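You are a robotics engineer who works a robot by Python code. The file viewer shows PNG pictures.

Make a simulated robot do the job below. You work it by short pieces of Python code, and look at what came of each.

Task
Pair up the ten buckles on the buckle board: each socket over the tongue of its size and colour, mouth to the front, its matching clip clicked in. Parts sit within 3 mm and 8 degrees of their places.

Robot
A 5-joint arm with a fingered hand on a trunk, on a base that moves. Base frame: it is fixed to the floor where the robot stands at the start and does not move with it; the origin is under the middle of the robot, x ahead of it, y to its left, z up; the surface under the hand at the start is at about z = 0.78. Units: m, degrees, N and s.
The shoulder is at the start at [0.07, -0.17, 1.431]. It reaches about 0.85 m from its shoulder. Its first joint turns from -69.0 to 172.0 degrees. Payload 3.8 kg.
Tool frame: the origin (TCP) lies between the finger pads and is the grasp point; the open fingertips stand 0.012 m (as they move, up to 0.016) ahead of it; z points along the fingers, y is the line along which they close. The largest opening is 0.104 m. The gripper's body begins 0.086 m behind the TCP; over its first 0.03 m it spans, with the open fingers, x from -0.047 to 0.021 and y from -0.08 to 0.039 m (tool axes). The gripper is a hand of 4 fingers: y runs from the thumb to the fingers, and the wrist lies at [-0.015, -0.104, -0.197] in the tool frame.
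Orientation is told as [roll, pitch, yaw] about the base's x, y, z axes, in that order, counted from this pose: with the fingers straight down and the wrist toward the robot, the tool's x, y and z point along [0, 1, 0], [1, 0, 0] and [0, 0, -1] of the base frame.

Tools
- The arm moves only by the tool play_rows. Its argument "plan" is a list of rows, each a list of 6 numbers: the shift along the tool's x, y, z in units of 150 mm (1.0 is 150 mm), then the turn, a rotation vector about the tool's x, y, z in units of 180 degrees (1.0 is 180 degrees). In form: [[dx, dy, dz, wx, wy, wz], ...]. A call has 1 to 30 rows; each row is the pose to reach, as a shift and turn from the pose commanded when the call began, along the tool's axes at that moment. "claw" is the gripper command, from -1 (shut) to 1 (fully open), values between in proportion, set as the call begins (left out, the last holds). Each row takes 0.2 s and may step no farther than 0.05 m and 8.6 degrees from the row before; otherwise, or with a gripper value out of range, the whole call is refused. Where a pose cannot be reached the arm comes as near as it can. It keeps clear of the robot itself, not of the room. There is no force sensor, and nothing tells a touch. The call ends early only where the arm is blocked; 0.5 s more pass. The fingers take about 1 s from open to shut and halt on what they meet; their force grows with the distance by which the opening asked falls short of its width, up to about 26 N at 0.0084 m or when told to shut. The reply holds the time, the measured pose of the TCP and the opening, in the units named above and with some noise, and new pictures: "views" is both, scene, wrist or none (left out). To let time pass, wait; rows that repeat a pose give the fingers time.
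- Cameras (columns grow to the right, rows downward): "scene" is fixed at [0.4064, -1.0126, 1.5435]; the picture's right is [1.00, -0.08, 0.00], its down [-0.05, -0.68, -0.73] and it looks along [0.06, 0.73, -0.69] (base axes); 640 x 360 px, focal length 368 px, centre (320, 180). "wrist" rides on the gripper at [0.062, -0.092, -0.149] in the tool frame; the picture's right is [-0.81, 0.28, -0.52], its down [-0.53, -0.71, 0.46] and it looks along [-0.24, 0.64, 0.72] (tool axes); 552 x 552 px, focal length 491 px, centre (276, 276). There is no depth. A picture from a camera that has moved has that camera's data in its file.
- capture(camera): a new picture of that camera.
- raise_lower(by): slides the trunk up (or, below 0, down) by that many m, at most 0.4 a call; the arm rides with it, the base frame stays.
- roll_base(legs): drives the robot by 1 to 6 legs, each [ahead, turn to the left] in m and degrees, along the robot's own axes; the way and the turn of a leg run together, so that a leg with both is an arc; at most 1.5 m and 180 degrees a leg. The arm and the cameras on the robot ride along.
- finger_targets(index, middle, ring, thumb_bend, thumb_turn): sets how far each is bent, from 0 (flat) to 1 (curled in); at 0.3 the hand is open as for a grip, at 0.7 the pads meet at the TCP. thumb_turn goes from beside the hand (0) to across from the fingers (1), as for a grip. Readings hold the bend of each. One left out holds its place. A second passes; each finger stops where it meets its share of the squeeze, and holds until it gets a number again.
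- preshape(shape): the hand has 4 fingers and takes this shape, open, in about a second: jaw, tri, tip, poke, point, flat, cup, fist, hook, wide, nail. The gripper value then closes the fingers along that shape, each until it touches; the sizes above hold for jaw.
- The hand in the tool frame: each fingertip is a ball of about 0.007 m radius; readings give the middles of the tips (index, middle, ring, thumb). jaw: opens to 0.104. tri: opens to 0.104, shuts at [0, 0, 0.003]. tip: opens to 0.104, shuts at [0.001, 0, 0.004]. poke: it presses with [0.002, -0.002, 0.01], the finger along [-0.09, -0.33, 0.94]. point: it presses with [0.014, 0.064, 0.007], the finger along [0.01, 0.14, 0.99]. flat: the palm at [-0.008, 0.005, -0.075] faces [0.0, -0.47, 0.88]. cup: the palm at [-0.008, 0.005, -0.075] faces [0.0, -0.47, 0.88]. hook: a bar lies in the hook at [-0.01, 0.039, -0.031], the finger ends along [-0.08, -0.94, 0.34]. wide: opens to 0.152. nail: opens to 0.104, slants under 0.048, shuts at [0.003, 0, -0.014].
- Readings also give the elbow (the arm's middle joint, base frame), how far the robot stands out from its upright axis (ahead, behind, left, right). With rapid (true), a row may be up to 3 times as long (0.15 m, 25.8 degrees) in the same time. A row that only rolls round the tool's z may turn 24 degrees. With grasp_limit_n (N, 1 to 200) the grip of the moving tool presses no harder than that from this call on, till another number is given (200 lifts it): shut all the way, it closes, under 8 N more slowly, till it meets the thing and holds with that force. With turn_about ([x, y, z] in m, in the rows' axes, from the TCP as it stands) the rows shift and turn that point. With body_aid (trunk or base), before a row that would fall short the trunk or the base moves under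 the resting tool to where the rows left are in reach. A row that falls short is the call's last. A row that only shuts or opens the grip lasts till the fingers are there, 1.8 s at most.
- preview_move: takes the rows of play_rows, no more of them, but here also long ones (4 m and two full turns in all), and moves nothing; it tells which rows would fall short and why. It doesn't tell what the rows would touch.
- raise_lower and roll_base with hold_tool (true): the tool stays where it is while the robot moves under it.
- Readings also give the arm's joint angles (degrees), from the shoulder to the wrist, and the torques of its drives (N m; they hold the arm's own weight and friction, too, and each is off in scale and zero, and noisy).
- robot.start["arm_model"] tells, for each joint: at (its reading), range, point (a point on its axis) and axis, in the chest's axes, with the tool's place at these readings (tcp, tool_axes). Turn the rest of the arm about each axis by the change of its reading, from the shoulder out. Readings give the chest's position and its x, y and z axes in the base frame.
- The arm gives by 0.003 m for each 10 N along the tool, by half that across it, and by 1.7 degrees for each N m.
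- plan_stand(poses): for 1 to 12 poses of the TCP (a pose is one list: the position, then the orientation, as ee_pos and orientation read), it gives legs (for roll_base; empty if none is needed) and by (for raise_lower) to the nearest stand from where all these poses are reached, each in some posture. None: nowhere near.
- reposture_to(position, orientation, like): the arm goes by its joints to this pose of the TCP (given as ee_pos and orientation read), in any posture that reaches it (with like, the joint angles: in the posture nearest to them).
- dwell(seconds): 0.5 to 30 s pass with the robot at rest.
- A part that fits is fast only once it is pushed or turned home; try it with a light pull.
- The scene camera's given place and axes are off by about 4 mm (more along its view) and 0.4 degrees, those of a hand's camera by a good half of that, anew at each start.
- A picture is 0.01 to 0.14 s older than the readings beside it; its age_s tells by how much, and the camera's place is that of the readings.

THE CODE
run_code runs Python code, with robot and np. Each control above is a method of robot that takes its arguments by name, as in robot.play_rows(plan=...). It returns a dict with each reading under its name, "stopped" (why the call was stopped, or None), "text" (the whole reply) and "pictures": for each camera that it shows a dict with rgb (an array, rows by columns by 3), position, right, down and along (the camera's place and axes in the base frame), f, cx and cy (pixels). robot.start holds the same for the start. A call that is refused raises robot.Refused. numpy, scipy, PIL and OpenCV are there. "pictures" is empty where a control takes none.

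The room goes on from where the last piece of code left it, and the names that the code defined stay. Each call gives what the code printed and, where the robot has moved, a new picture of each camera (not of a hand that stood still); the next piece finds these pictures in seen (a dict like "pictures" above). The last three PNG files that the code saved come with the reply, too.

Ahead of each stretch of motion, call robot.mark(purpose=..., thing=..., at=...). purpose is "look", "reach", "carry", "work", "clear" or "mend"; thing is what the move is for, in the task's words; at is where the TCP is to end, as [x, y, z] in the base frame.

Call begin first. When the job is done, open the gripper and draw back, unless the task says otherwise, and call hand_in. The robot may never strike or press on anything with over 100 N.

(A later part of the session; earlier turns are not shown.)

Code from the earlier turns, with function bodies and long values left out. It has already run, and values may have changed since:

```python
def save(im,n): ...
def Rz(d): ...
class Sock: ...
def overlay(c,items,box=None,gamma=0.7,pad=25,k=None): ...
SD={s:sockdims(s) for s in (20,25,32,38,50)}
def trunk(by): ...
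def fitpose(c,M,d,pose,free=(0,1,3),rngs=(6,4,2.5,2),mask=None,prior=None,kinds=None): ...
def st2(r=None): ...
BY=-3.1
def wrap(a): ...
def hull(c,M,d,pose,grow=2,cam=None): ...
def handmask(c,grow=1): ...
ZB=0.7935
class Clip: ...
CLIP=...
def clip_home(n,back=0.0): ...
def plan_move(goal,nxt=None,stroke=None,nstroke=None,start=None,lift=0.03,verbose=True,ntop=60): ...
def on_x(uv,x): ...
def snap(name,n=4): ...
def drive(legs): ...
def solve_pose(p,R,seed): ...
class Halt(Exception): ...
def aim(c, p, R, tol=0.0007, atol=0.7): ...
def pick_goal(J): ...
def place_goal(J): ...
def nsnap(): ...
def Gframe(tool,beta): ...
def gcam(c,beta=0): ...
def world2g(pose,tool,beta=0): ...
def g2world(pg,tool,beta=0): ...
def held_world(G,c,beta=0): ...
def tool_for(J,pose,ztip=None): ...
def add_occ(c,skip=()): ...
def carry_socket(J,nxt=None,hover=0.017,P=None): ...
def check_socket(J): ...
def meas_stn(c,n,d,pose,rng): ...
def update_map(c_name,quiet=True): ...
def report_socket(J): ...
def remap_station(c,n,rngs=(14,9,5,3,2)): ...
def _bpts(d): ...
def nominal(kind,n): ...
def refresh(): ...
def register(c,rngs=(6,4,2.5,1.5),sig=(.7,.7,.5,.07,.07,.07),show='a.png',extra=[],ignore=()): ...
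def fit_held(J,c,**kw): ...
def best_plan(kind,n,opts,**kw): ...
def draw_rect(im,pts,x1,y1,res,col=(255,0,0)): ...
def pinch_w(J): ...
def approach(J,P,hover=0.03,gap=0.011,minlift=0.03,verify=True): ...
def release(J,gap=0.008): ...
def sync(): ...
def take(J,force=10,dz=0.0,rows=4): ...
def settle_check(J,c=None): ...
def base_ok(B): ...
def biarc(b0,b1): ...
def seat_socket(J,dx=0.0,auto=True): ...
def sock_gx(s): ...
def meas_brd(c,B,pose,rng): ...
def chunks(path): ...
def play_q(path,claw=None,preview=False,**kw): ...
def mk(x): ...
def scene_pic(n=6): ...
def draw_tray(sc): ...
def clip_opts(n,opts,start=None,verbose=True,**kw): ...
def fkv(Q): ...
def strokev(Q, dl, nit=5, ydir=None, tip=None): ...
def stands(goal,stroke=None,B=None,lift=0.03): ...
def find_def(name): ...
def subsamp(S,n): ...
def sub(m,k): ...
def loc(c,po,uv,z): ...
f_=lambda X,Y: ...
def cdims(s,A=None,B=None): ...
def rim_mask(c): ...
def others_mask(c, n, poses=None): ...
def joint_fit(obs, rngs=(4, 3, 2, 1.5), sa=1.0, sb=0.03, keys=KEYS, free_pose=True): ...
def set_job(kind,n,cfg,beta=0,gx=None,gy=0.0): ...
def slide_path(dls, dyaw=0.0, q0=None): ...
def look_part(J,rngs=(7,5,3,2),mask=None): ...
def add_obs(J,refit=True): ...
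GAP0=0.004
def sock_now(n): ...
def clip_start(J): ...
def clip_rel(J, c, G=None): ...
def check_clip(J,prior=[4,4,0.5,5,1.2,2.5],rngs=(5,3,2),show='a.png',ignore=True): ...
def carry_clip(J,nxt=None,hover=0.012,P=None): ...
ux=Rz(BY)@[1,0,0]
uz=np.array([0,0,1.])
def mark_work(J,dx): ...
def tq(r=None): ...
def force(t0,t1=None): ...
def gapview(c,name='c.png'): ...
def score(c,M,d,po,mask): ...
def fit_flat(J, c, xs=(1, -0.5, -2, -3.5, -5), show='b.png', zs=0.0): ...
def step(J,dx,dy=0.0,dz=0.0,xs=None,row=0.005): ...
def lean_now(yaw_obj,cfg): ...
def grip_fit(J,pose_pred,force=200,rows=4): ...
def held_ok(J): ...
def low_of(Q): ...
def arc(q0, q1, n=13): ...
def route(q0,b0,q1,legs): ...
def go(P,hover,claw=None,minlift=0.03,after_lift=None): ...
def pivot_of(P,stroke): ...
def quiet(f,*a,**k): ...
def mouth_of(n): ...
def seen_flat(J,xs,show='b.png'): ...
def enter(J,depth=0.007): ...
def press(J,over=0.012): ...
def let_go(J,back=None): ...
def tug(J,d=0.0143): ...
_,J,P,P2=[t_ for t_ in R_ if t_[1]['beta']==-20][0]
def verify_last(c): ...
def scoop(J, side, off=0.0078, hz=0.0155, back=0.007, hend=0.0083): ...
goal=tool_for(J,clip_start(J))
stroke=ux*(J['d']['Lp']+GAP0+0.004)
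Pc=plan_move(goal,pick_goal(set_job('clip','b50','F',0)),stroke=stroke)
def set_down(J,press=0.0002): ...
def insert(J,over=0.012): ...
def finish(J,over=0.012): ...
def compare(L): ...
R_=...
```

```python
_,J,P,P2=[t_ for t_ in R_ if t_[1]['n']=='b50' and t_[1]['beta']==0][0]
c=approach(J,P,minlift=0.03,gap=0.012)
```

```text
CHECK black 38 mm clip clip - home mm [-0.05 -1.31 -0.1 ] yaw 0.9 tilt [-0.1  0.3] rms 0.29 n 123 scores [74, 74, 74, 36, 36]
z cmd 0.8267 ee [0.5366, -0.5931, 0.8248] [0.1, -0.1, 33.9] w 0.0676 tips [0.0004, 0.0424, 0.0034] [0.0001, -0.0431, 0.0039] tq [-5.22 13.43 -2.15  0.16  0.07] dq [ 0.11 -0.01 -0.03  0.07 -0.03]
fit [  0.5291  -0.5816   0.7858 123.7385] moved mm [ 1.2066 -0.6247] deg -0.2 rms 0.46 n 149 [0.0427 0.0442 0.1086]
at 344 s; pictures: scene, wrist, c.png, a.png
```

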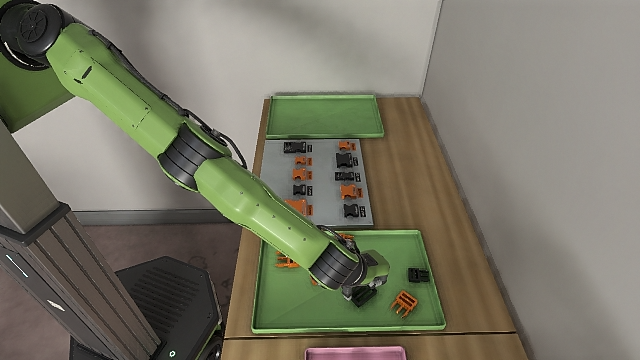

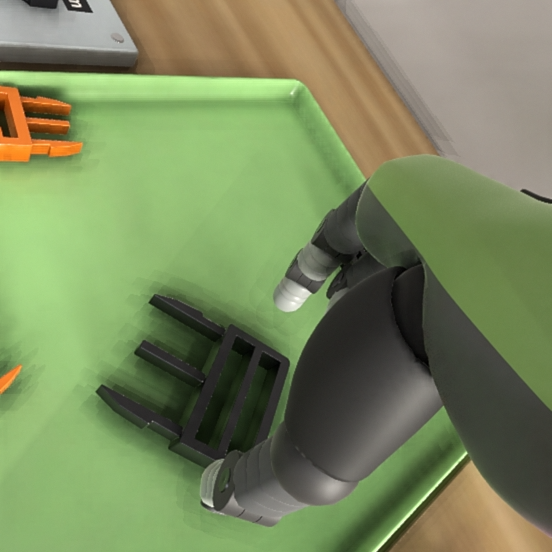

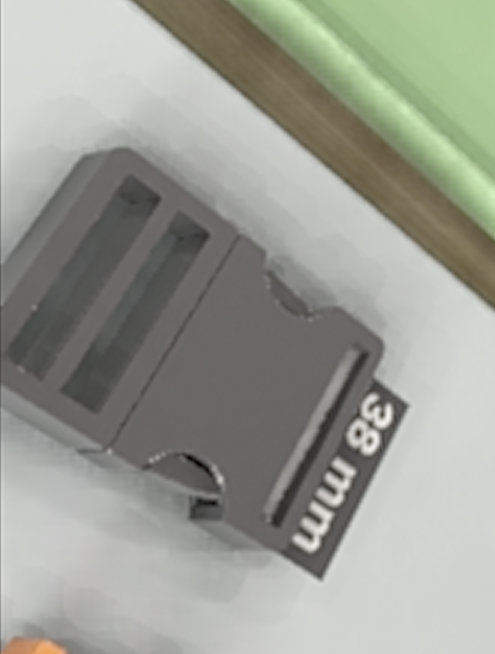

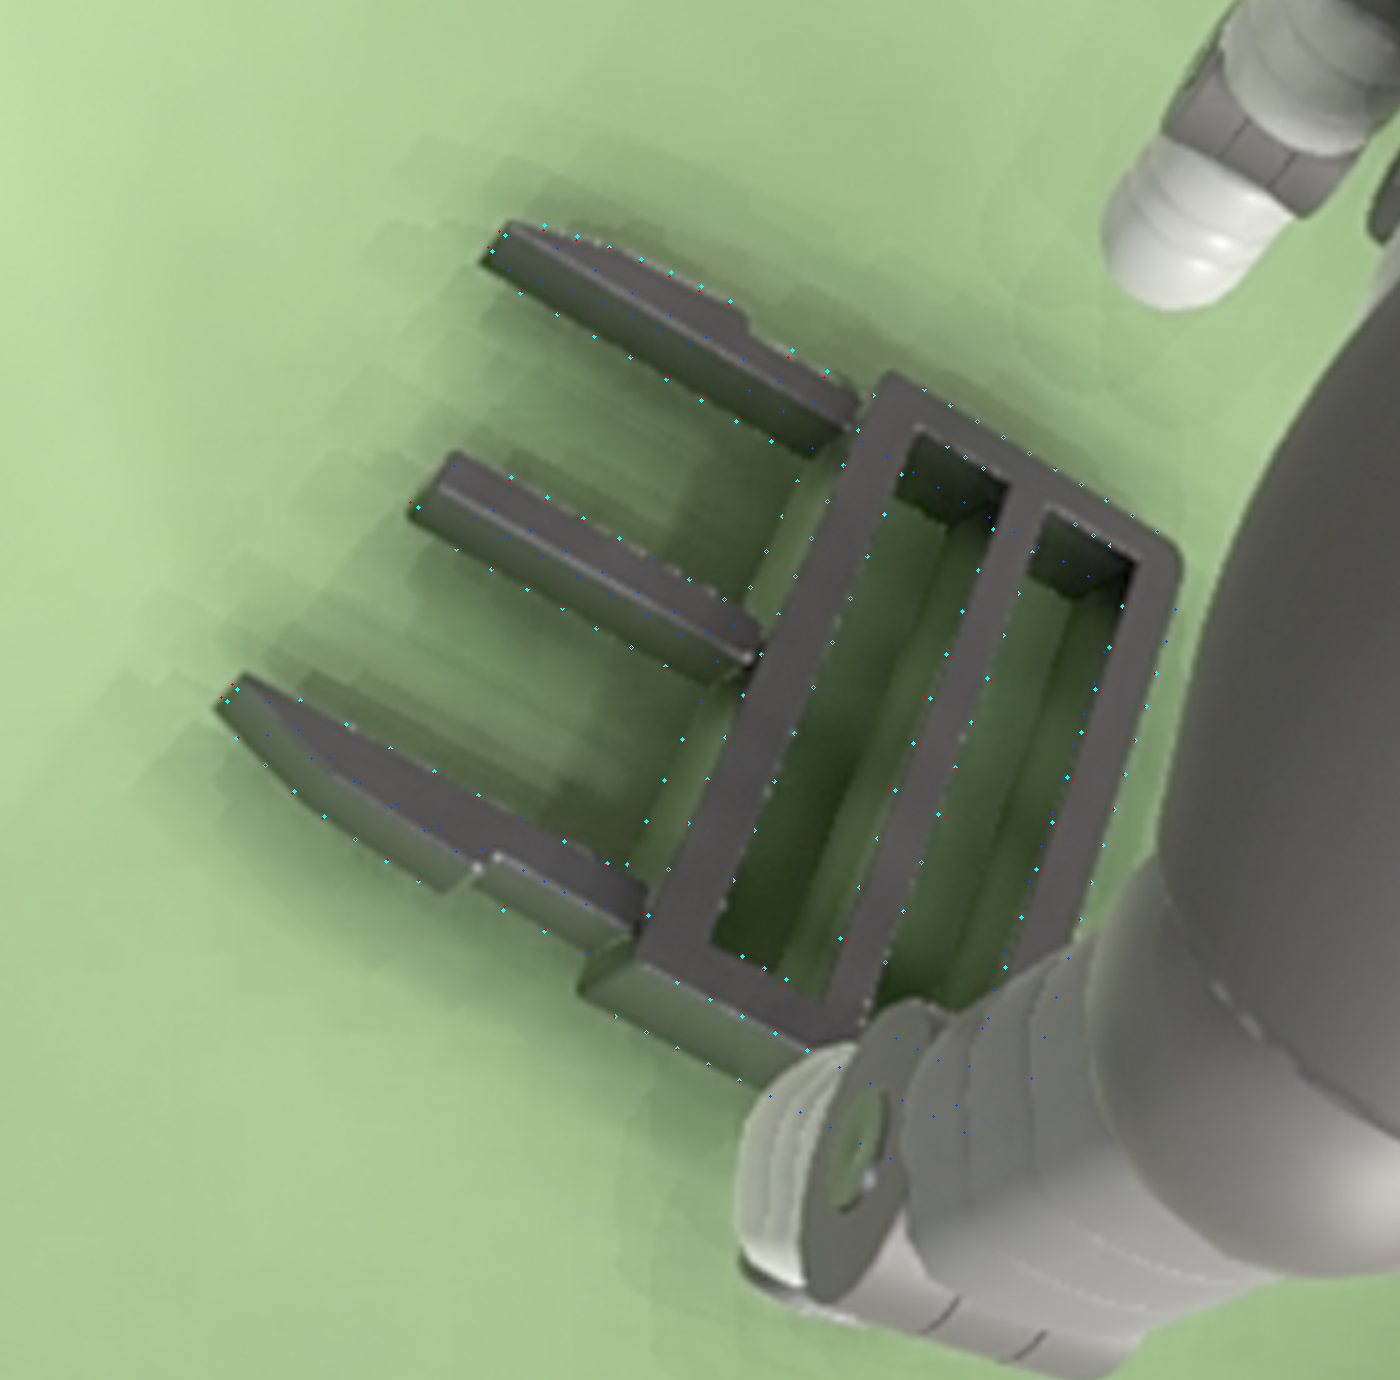

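```python
def take_clip(J,dz=0.0013):
    J['db'][J['n']]=J['pose']; p,R=pick_goal(J); p[2]+=dz
    by=aim(J['c'],p,R,tol=0.0015,atol=1.5); trunk(by); st2()
    grip_fit(J,J['pose']); CLIP.pop(J['n'])
add_obs(J); take_clip(J,0.0015)
```

```text
A {'W': 39.81, 'Lb': 28.34, 'H': 11.31, 'ws': 4.05, 'b0': 5.17, 'b1': 5.18, 'bm': 4.3, 'Lp': 26.58, 'Lc': 22.07, 'yi': 5.68, 'wp': 1.35, 'wc': 2.88, 'zp': 2.13, 'xb': 9.46, 'hb': 2.46}
B {'W': 1.01, 'Lb': 0.349, 'H': 0.088, 'ws': -0.0, 'b0': 0.001, 'b1': -0.008, 'bm': -0.004, 'Lp': 0.5, 'Lc': 0.411, 'yi': 0.023, 'wp': 0.106, 'wc': 0.02, 'zp': -0.013, 'xb': 0.166, 'hb': -0.076}
o25 0.29/150; b32 0.25/164; o20 0.43/130; o38 0.17/119; b38 0.42/150; o25 0.32/146; b32 0.26/165; o20 0.41/124; o38 0.18/121; b38 0.33/140; b20@75 0.39/137; o50@103 0.21/126; b38@114 0.25/154; b50@124 0.30/150; 
[  0.5291  -0.5817   0.7858 123.7907]
aim: shift mm [  1.2927  -0.7266 -27.1896] yaw -0.12 tilt [-0.1218  0.0075]
z cmd 0.7995 ee [0.5351, -0.5923, 0.7974] [0.0, -0.2, 33.9] w 0.0676 tips [0.0004, 0.0424, 0.0034] [0.0001, -0.0431, 0.0039] tq [-4.23 12.71 -1.65  0.06 -0.01] dq [ 0.11 -0.01 -0.03 -0.03 -0.03]
z cmd 0.7995 ee [0.5351, -0.5923, 0.7969] [0.1, -0.1, 33.9] w 0.0454 tips [-0.0003, 0.0327, 0.0042] [-0.0002, -0.0341, 0.0027] tq [-4.86 13.45 -1.85  0.16  0.06] dq [ 0.01 -0.01  0.07 -0.03 -0.03]
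expected [-12.7   0.  -11.6] [179.8   0.1   0.1]
scores [60, 59, 47, 34, 33, 31]
held mm [-12.1   0.1 -12. ] deg [178.4  -0.2   0.7] rms 0.40 n 112 [0.09 0.14 0.21 0.14 0.21 0.35]
held True
at 347 s; pictures: scene, wrist, a.png, b.png
```

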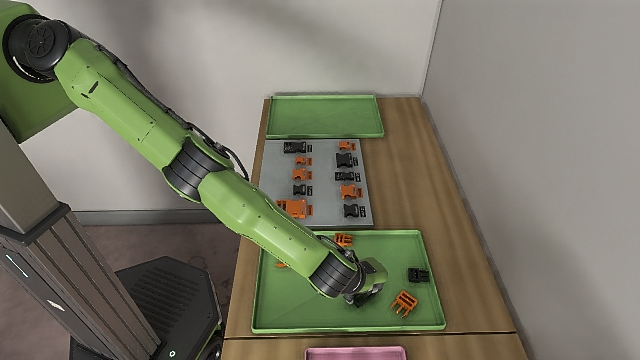

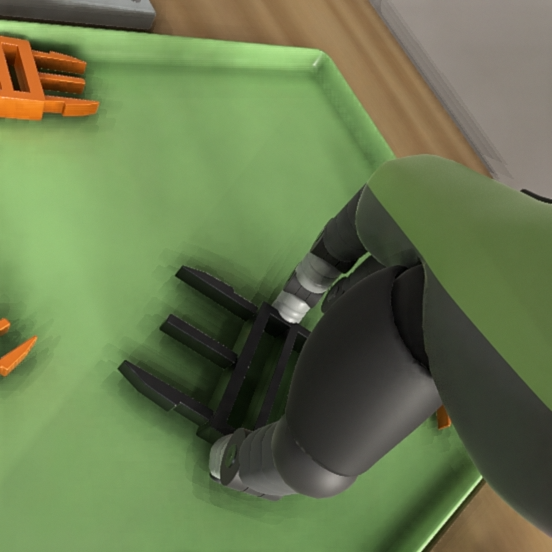

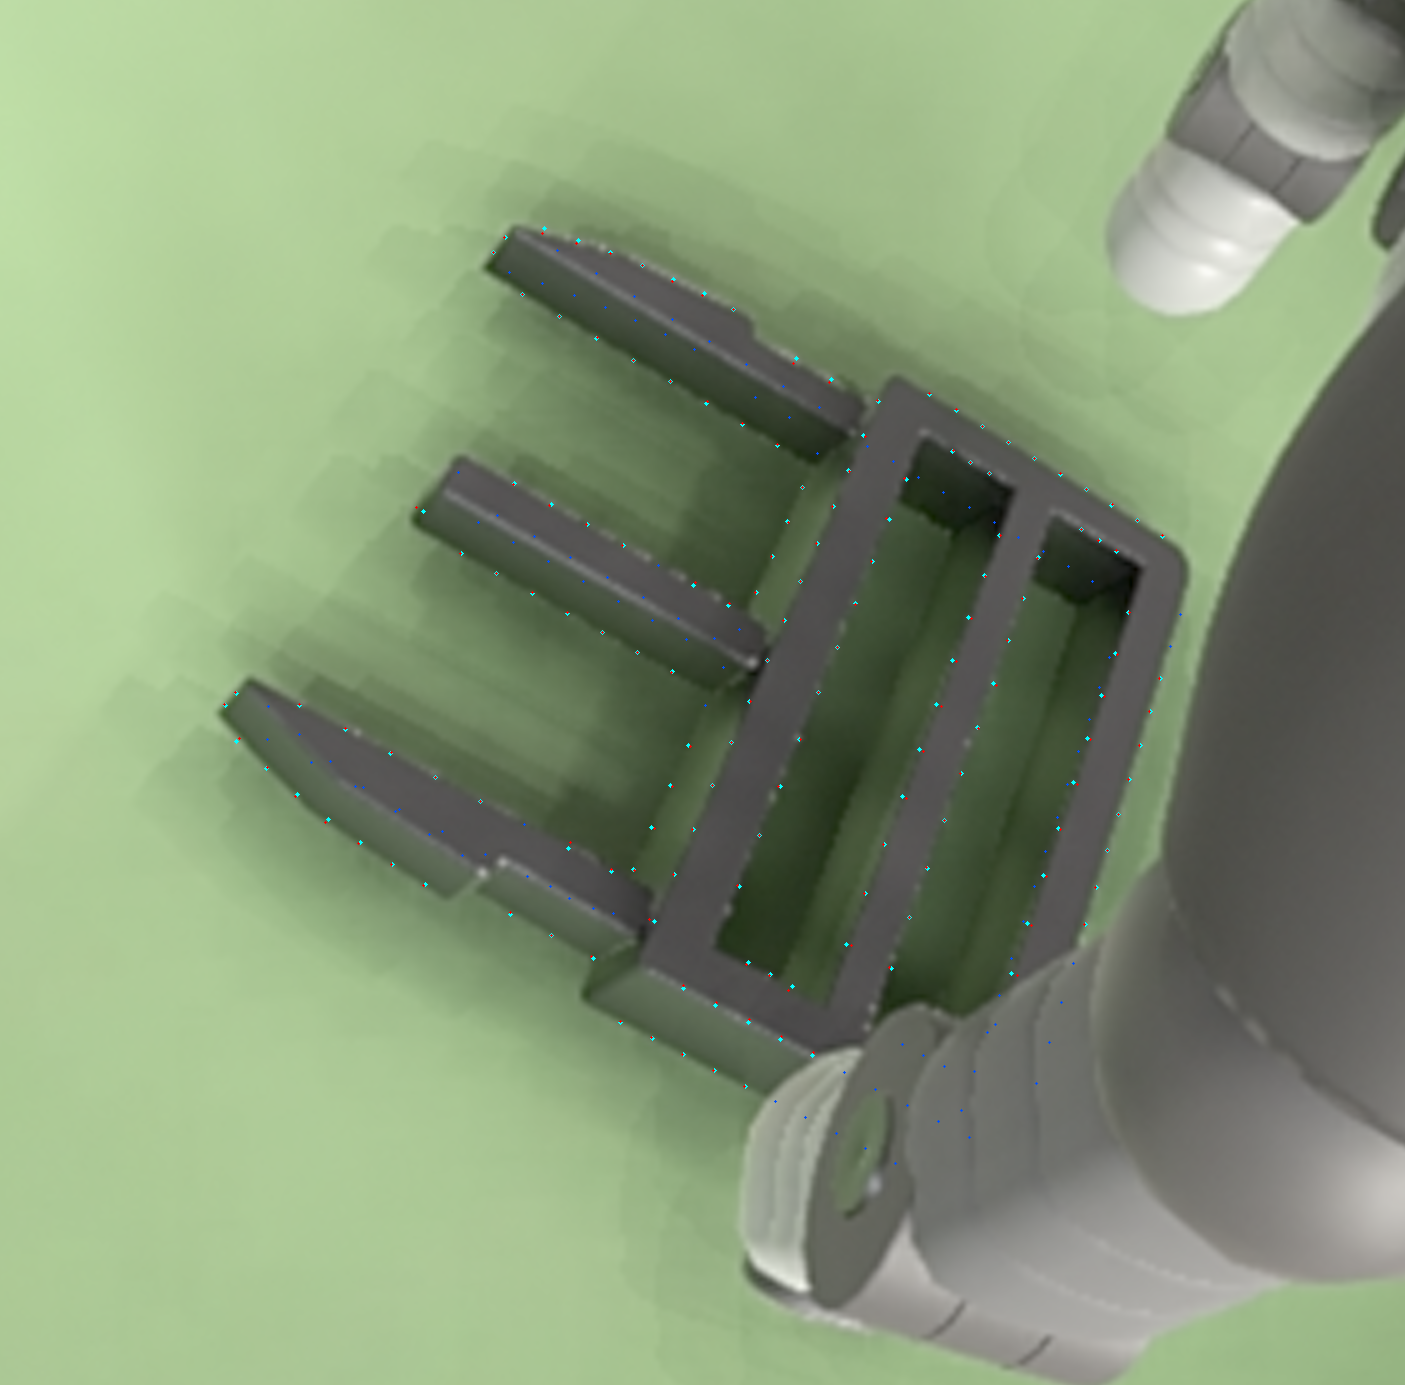

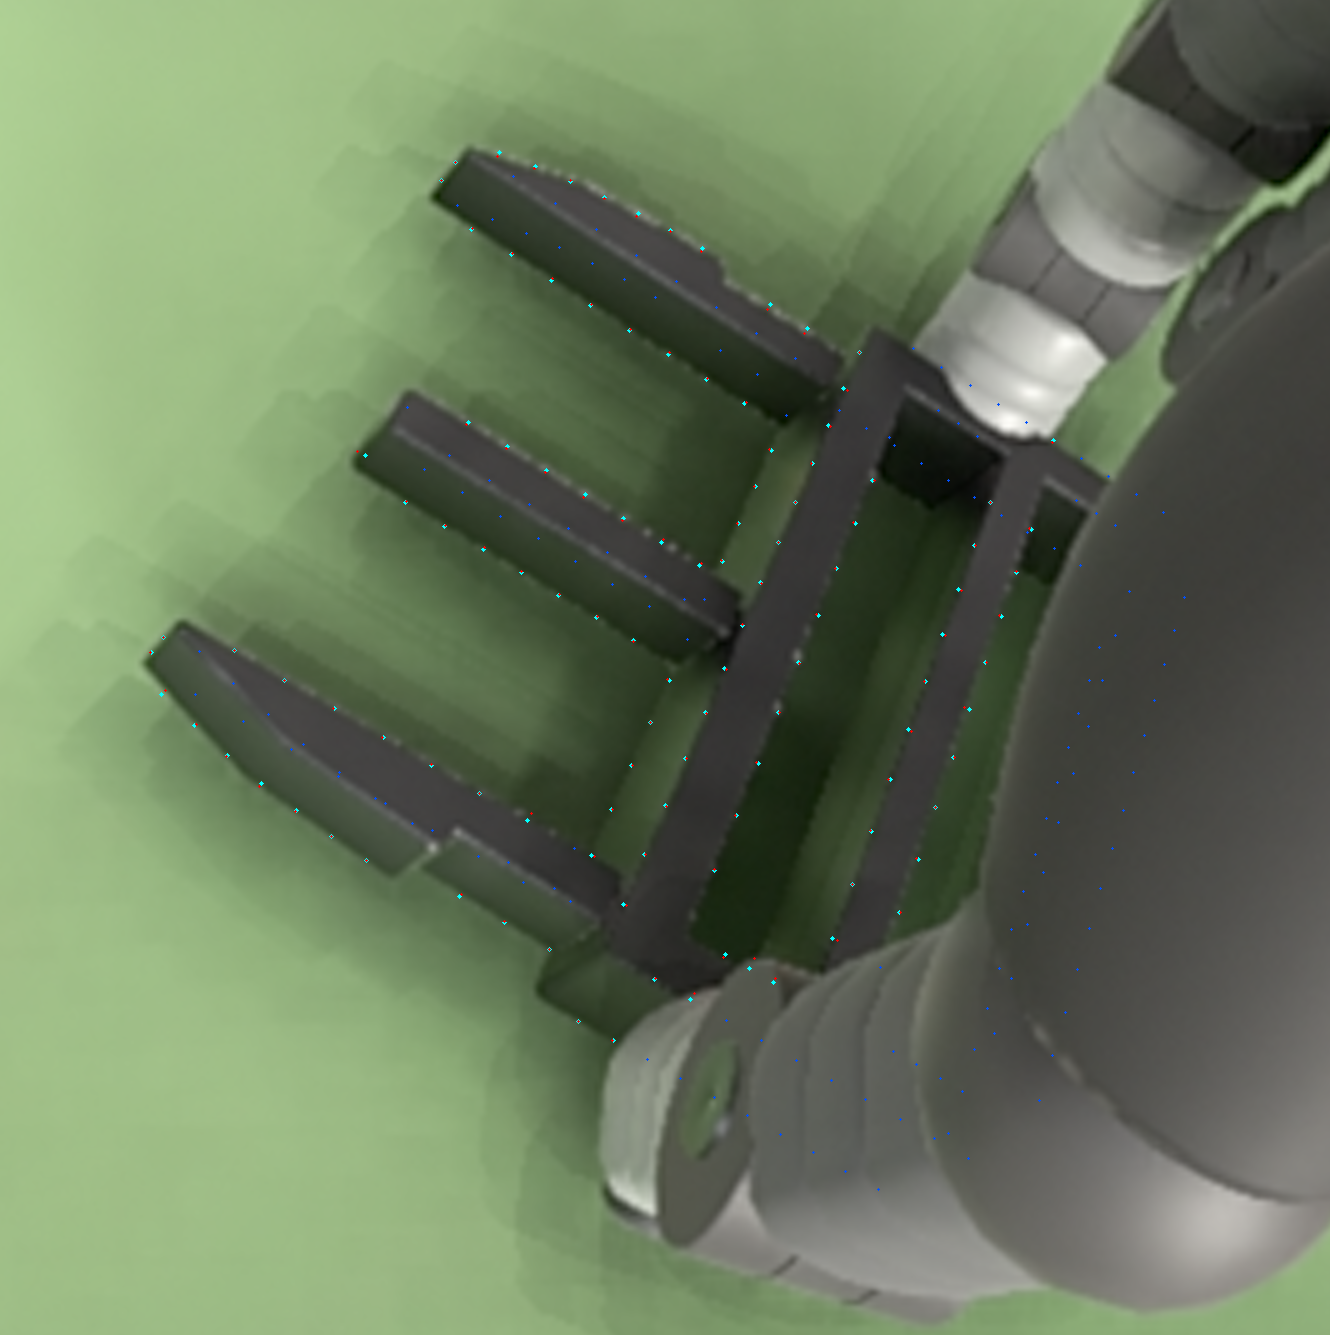

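```python
def plan_carry(J,nxt):
    goal=tool_for(J,clip_start(J)); stroke=ux*(J['d']['Lp']+GAP0+0.004)
    Pc=plan_move(goal,None if nxt is None else pick_goal(set_job('clip',*nxt)),stroke=stroke); print('pivot %.1f'%pivot_of(Pc,stroke)); return Pc
def check_clip(J,prior=[4,4,0.5,5,1.2,2.5],rngs=(5,3,2),show='a.png',ignore=True):
    c=nsnap(); fit_held(J,c,prior=prior,rngs=rngs,show=None); register(c,show=None,ignore=(J['n'],) if ignore else ()); J['c']=c
    o,hw,Rw=clip_rel(J,c)
    if show: save(overlay(c,[(Clip,J['d'],(hw[:3],Rw),None),(Sock,SD[J['s']],sock_now(J['n']),None)],pad=25,k=4,gamma=0.6),show)
    return o
Pc=plan_carry(J,('o38','N',0))
if Pc['c']<13: carry_clip(J,P=Pc,hover=0.015)
```

```text
cost 11.9 (7.7) legs [[0.21, -10.0]] base [-0.0771 -0.1413 53.9866] q [   8.7   25.4   67.9 -105.7  135.1] H 1.384 Hc 1.413 base wall 0.055 sens [array([-0.106, -1.737]), np.float64(-0.006), np.float64(6.861)]
pivot -2.4
base [-0.0776 -0.1409 53.9655] miss [-0.0005  0.0004 -0.0211]
z cmd 0.8208 ee [0.48, -0.1307, 0.8206] [-0.1, 0.0, -91.8] w 0.0451 tips [-0.0003, 0.0327, 0.0042] [-0.0009, -0.0338, 0.0037] tq [ 6.31  8.15  4.54 -0.18  0.02] dq [-0.06 -0.05  0.14 -0.26  0.12]
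held mm [-11.4   0.3 -13.2] deg [179.2  -0.6   1.4] rms 0.41 n 114 [0.1  0.17 0.24 0.15 0.22 0.38]
register dv [ 0.26  0.14 -0.71  0.01  0.04  0.02] sd [0.09 0.12 0.16] rms 0.16 {'b38': 6, 'o32': 4, 'o50': 16, 'b50': 11, 'b20': 40, 'o38': 48, 'B': 43, 'sb50': 65, 'so20': 29, 'so38': 99}
face - mouth mm [-39.27   1.55  12.03] prong tips [-3.71  1.95 11.11] yaw 0.64 (socket 0.90) pitch up -1.5 roll -0.7
pivot over the stroke [-2.4598]
at 357 s; pictures: scene, wrist, a.png
```

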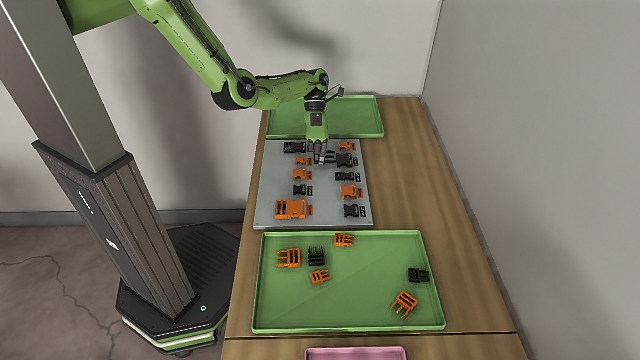

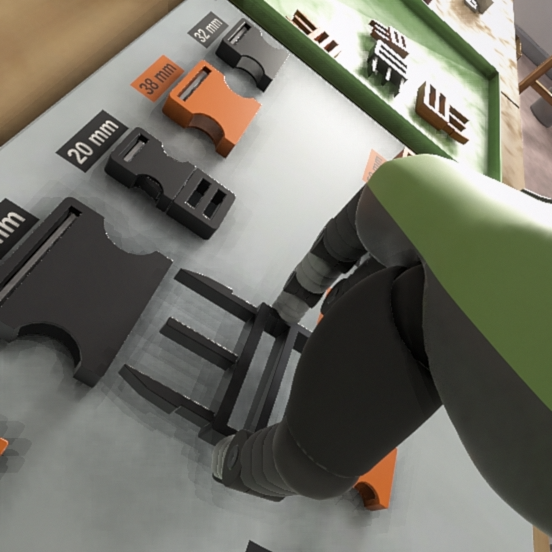

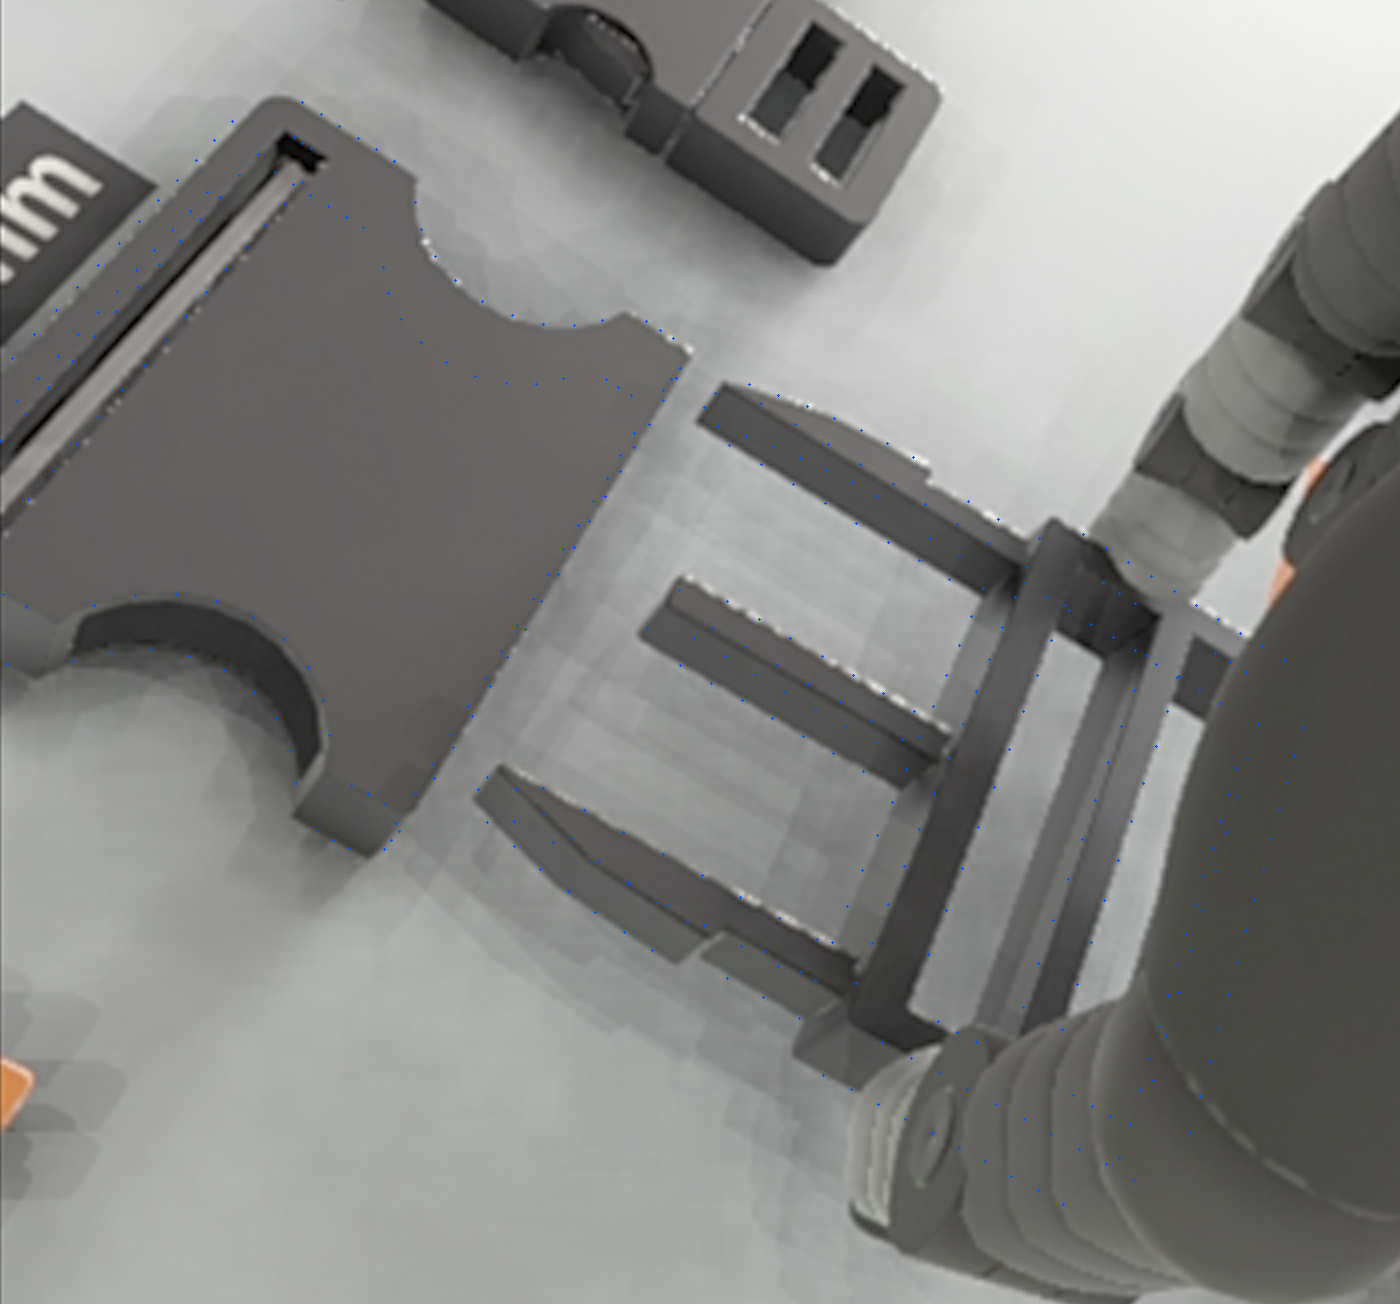

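```python
def fit_flat(J,c,xs=(1,-0.5,-2,-3.5,-5),show='b.png',zs=0.0):
    mk_=handmask(c); R_=[]; h=clip_home(J['n'])
    if (c['position']-h[:3])@ux>0: mk_=mk_|hull(c,Sock,SD[J['s']],sock_now(J['n']))
    for x in xs:
        p0=np.r_[h[:3]+ux*x/1000+uz*zs,h[3],0,0]; p,m=fitpose(c,Clip,J['d'],p0,free=(0,1,3),rngs=(4,3,2),mask=mk_,prior=[5,2,1,3,1,1])
        R_.append((score(c,Clip,J['d'],p,mk_),p))
    s_,p=max(R_,key=lambda t:t[0]); p,m=fitpose(c,Clip,J['d'],p,free=(0,1,2,3,4,5),rngs=(2.5,2),mask=mk_,prior=[4,4,0.3,5,1,1.5])
    o=Rz(-BY)@(p[:3]-h[:3])*1000; print('clip - home mm',np.round(o,2),'yaw %.1f tilt'%wrap(p[3]-BY),np.round(p[4:],1),'rms %.2f n %d'%(m['rms'],m['n']),'scores',[round(t[0]) for t in R_])
    if show: save(overlay(c,[(Clip,J['d'],p,m),(Sock,SD[J['s']],sock_now(J['n']),None)],pad=20,k=4,gamma=0.55),show)
    return o,p
print(insert(J))
```

```text
aim: shift mm [ -0.0937  -1.644  -12.8596] yaw 0.09 tilt [-0. -0.]
z cmd 0.8079 ee [0.48, -0.1318, 0.8058] [-0.1, 0.0, -91.8] w 0.0451 tips [-0.0003, 0.0327, 0.0042] [-0.0009, -0.0338, 0.0037] tq [ 7.47  8.21  4.56 -0.21  0.04] dq [ 0.07  0.04  0.03 -0.29  0.15]
held mm [-11.2   0.4 -13.3] deg [179.4  -0.7   1.7] rms 0.40 n 108 [0.11 0.19 0.26 0.16 0.23 0.41]
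register dv [-0.08 -0.26 -0.91 -0.03  0.    0.03] sd [0.1  0.15 0.16] rms 0.14 {'b38': 4, 'o50': 5, 'b50': 12, 'b20': 47, 'o38': 48, 'B': 34, 'so20': 35, 'so38': 99}
face - mouth mm [-39.37  -0.35  -1.28] prong tips [-3.81  0.15 -2.32] yaw 0.81 (socket 0.90) pitch up -1.7 roll -0.8
enter: gap 3.8 dy 0.0 dz 0.0 dyaw 0.0
force [0.2 0.3 0.7] ee [0.4916, -0.1331, 0.806]
clip - home mm [-29.43   0.5   -0.26] yaw 1.7 tilt [-0.1  1.6] rms 0.47 n 86 scores [44, 44, 43, 25, 31, 31]
entered True
pressed: force [16.3  4.7 -0.7] pivot -5.5 ee [0.5234, -0.1336, 0.8036] tips [-0.0021, 0.033, 0.0041] [-0.0052, -0.0333, 0.0031]
clip - home mm [ 0.32 -0.26  0.08] yaw 0.6 tilt [0.2 2.8] rms 0.46 n 20 scores [11, 11, 9, 9, 4, 3, 4]
pulled 15.9: force [-2.   0.4  1. ] ee [0.5189, -0.1339, 0.8067]
clip - home mm [-0.69 -0.21  0.02] yaw -0.3 tilt [-0.2  0.8] rms 0.55 n 33 scores [20, 20, 20, 15, 14, 14, 14]
eased: force [2.7 1.1 1.1]
z cmd 0.8079 ee [0.5216, -0.1342, 0.8058] [-2.7, -0.1, -91.5] w 0.0664 tips [0.0007, 0.0404, 0.0042] [-0.0004, -0.0416, 0.003] tq [ 8.02  9.5   4.65 -0.26  0.07] dq [-0.2   0.04  0.49 -0.39 -0.08]
clip - home mm [0.31 0.21 0.03] yaw -0.5 tilt [0.6 0.6] rms 0.38 n 30 scores [22, 22, 13, 13, 13]
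True
at 366 s; pictures: scene, wrist, a.png, b.png
```

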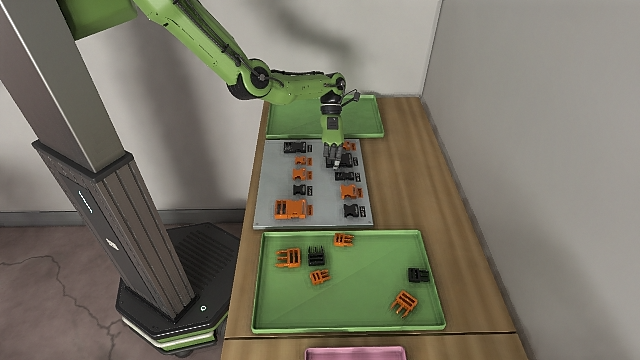

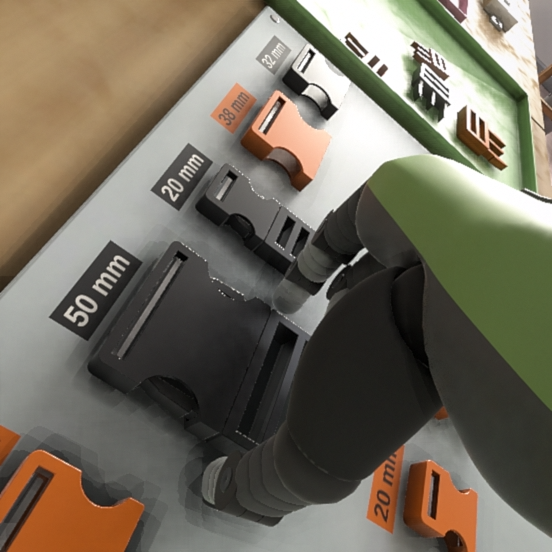

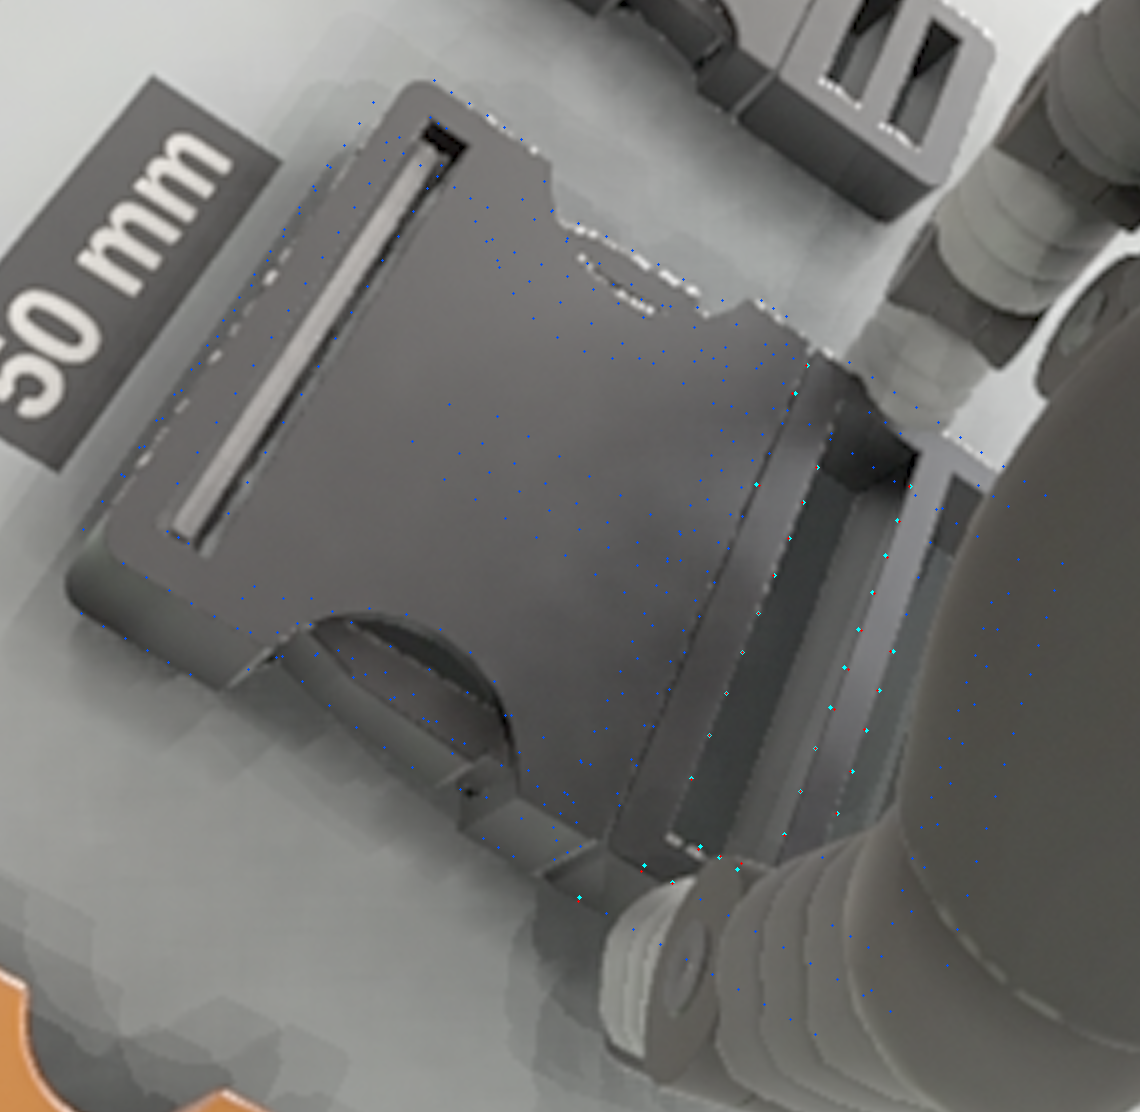

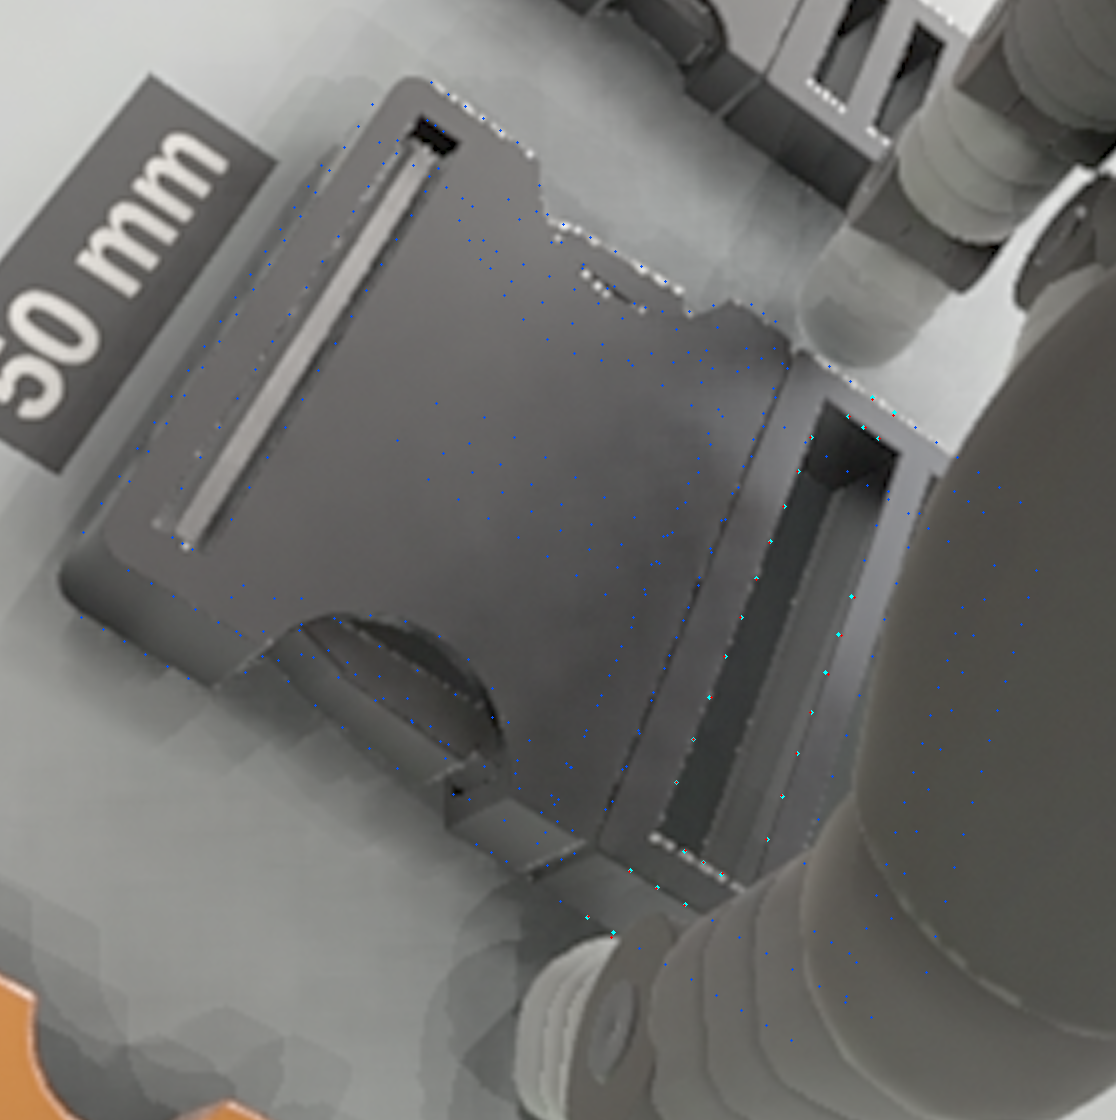

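```python
R_=compare([('o38',[('N',0),('N',-10),('N',-20),('N',10),('F',10),('F',20)]),('o32',[('N',20),('N',30)]),('b25',[('N',-30)])])
```

```text
o38 N -10 total 9.0 | legs [[0.0, -30.0]] base [-0.08 -0.14 23.94] q [ -2.  32.  70. -89. 105.] H 1.40/1.44 | legs [[0.0, 42.5]] base [-0.08 -0.14 66.44] q [-55.  56.  62.  33.  34.] H 1.38 pivot -5.5
o38 N -20 total 9.2 | legs [[0.0, -30.0]] base [-0.08 -0.14 23.94] q [  4.  32.  64. -97.  96.] H 1.38/1.43 | legs [[0.0, 35.0]] base [-0.08 -0.14 58.94] q [-50.  56.  71.  21.  22.] H 1.38 pivot -5.4
o38 N 0 total 9.3 | legs [[0.0, -30.0]] base [-0.08 -0.14 23.94] q [-10.  34.  80. -86. 115.] H 1.39/1.43 | legs [[0.0, 55.0]] base [-0.08 -0.14 78.94] q [-57.  50.  43.  53.  44.] H 1.37 pivot -6.0
o38 N 10 total 12.2 | legs [[0.0, -27.5]] base [-0.08 -0.14 26.44] q [-20.  37.  89. -80. 129.] H 1.38/1.42 | legs [[-0.0, 62.5], [-0.17, 0.96]] base [-0.08 -0.31 89.9 ] q [-57.  54.  51.  46.  62.] H 1.37 pivot -5.8
o38 F 10 total 16.9 | legs [[-0.21, 35.0]] base [-0.14 -0.34 88.94] q [-62.  43.  31.  72.  48.] H 1.32/1.42 | legs [[0.03, -30.0]] base [-0.13 -0.31 58.94] q [  11.   31.   65. -102.  142.] H 1.36 pivot -3.2
o38 F 20 total 20.3 | legs [[-0.24, -7.5]] base [-0.23 -0.32 46.44] q [-62. 103.  53.  76.  75.] H 1.13/1.42 | legs [[0.06, 12.5]] base [-0.19 -0.28 58.94] q [   9.   38.   69. -100.  145.] H 1.31 pivot -4.6
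o32 N 30 total 11.3 | legs [] base [-0.08 -0.14 53.94] q [-42.  64.  15.  26. 157.] H 1.21/1.42 | legs [[-0.1, 0.0]] base [-0.14 -0.22 53.94] q [-58. 100.  92.  41.  90.] H 1.20 pivot -5.0
o32 N 20 total 12.3 | legs [[0.03, -2.5]] base [-0.06 -0.12 51.44] q [-60.  71.  31.  17. 166.] H 1.21/1.42 | legs [[-0.15, 0.0]] base [-0.15 -0.23 51.44] q [-56. 104.  98.  28.  86.] H 1.20 pivot -5.5
b25 N -30 total 19.7 | legs [[-0.14, 50.0], [-0.04, -47.45]] base [-0.11 -0.32 56.49] q [-43.  77.  34.  50.  39.] H 1.18/1.42 | legs [[0.0, 0.0], [0.0, 0.0]] base [-0.11 -0.32 56.49] q [-41.  41. 115. -29.  -1.] H 1.32 pivot -1.7
at 366 s; pictures: none, as the robot has not moved
```

```python
_,J,P,P2=R_[0]; print(J['n'],J['cfg'],J['beta'])
def look_part(J,rngs=(7,5,3,2),mask=None):
    c=nsnap(); p0=np.array(J['db'][J['n']]); mk_=handmask(c)|rim_mask(c)|others_mask(c,J['n']); R_=[]
    for dx in (0,-3,3):
        for dy in (0,-3,3):
            p,m=fitpose(c,J['M'],J['d'],p0+np.r_[dx/1000,dy/1000,0,0],rngs=rngs,mask=mk_); R_.append((score(c,J['M'],J['d'],p,mk_),p,m))
    _,p,m=max(R_,key=lambda t:t[0])
    print('fit',p,'moved mm',(p[:2]-p0[:2])*1000,'deg %.1f'%(p[3]-p0[3]),'rms %.2f n %d'%(m['rms'],m['n']),[round(t[0]) for t in R_])
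    J['c']=c; J['pose']=p; save(overlay(c,[(J['M'],J['d'],p,m)],pad=30,k=4,gamma=0.6),'a.png'); return c
c=approach(J,P,minlift=0.03,gap=0.012)
```

```text
o38 N -10
CHECK black 50 mm clip clip - home mm [ 0.31  0.32 -0.05] yaw 0.2 tilt [ 0.2 -0.6] rms 0.49 n 80 scores [50, 50, 50, 29, 29]
base [-0.0747 -0.1393 23.8351] miss [ 0.0021  0.0007 -0.1013]
z cmd 0.8266 ee [0.3821, -0.4847, 0.8245] [-9.9, 0.2, -89.6] w 0.057 tips [0.0004, 0.036, 0.0041] [0.0001, -0.0365, 0.0027] tq [ 4.27 10.04  4.19 -0.08  0.03] dq [ 0.03 -0.04  0.11 -0.08 -0.01]
fit [  0.3696  -0.4852   0.7858 180.3405] moved mm [0.5338 1.3278] deg 0.0 rms 0.26 n 145 [97, 69, 96, 44, 30, 43, 97, 69, 97]
at 372 s; pictures: scene, wrist, c.png, a.png
```

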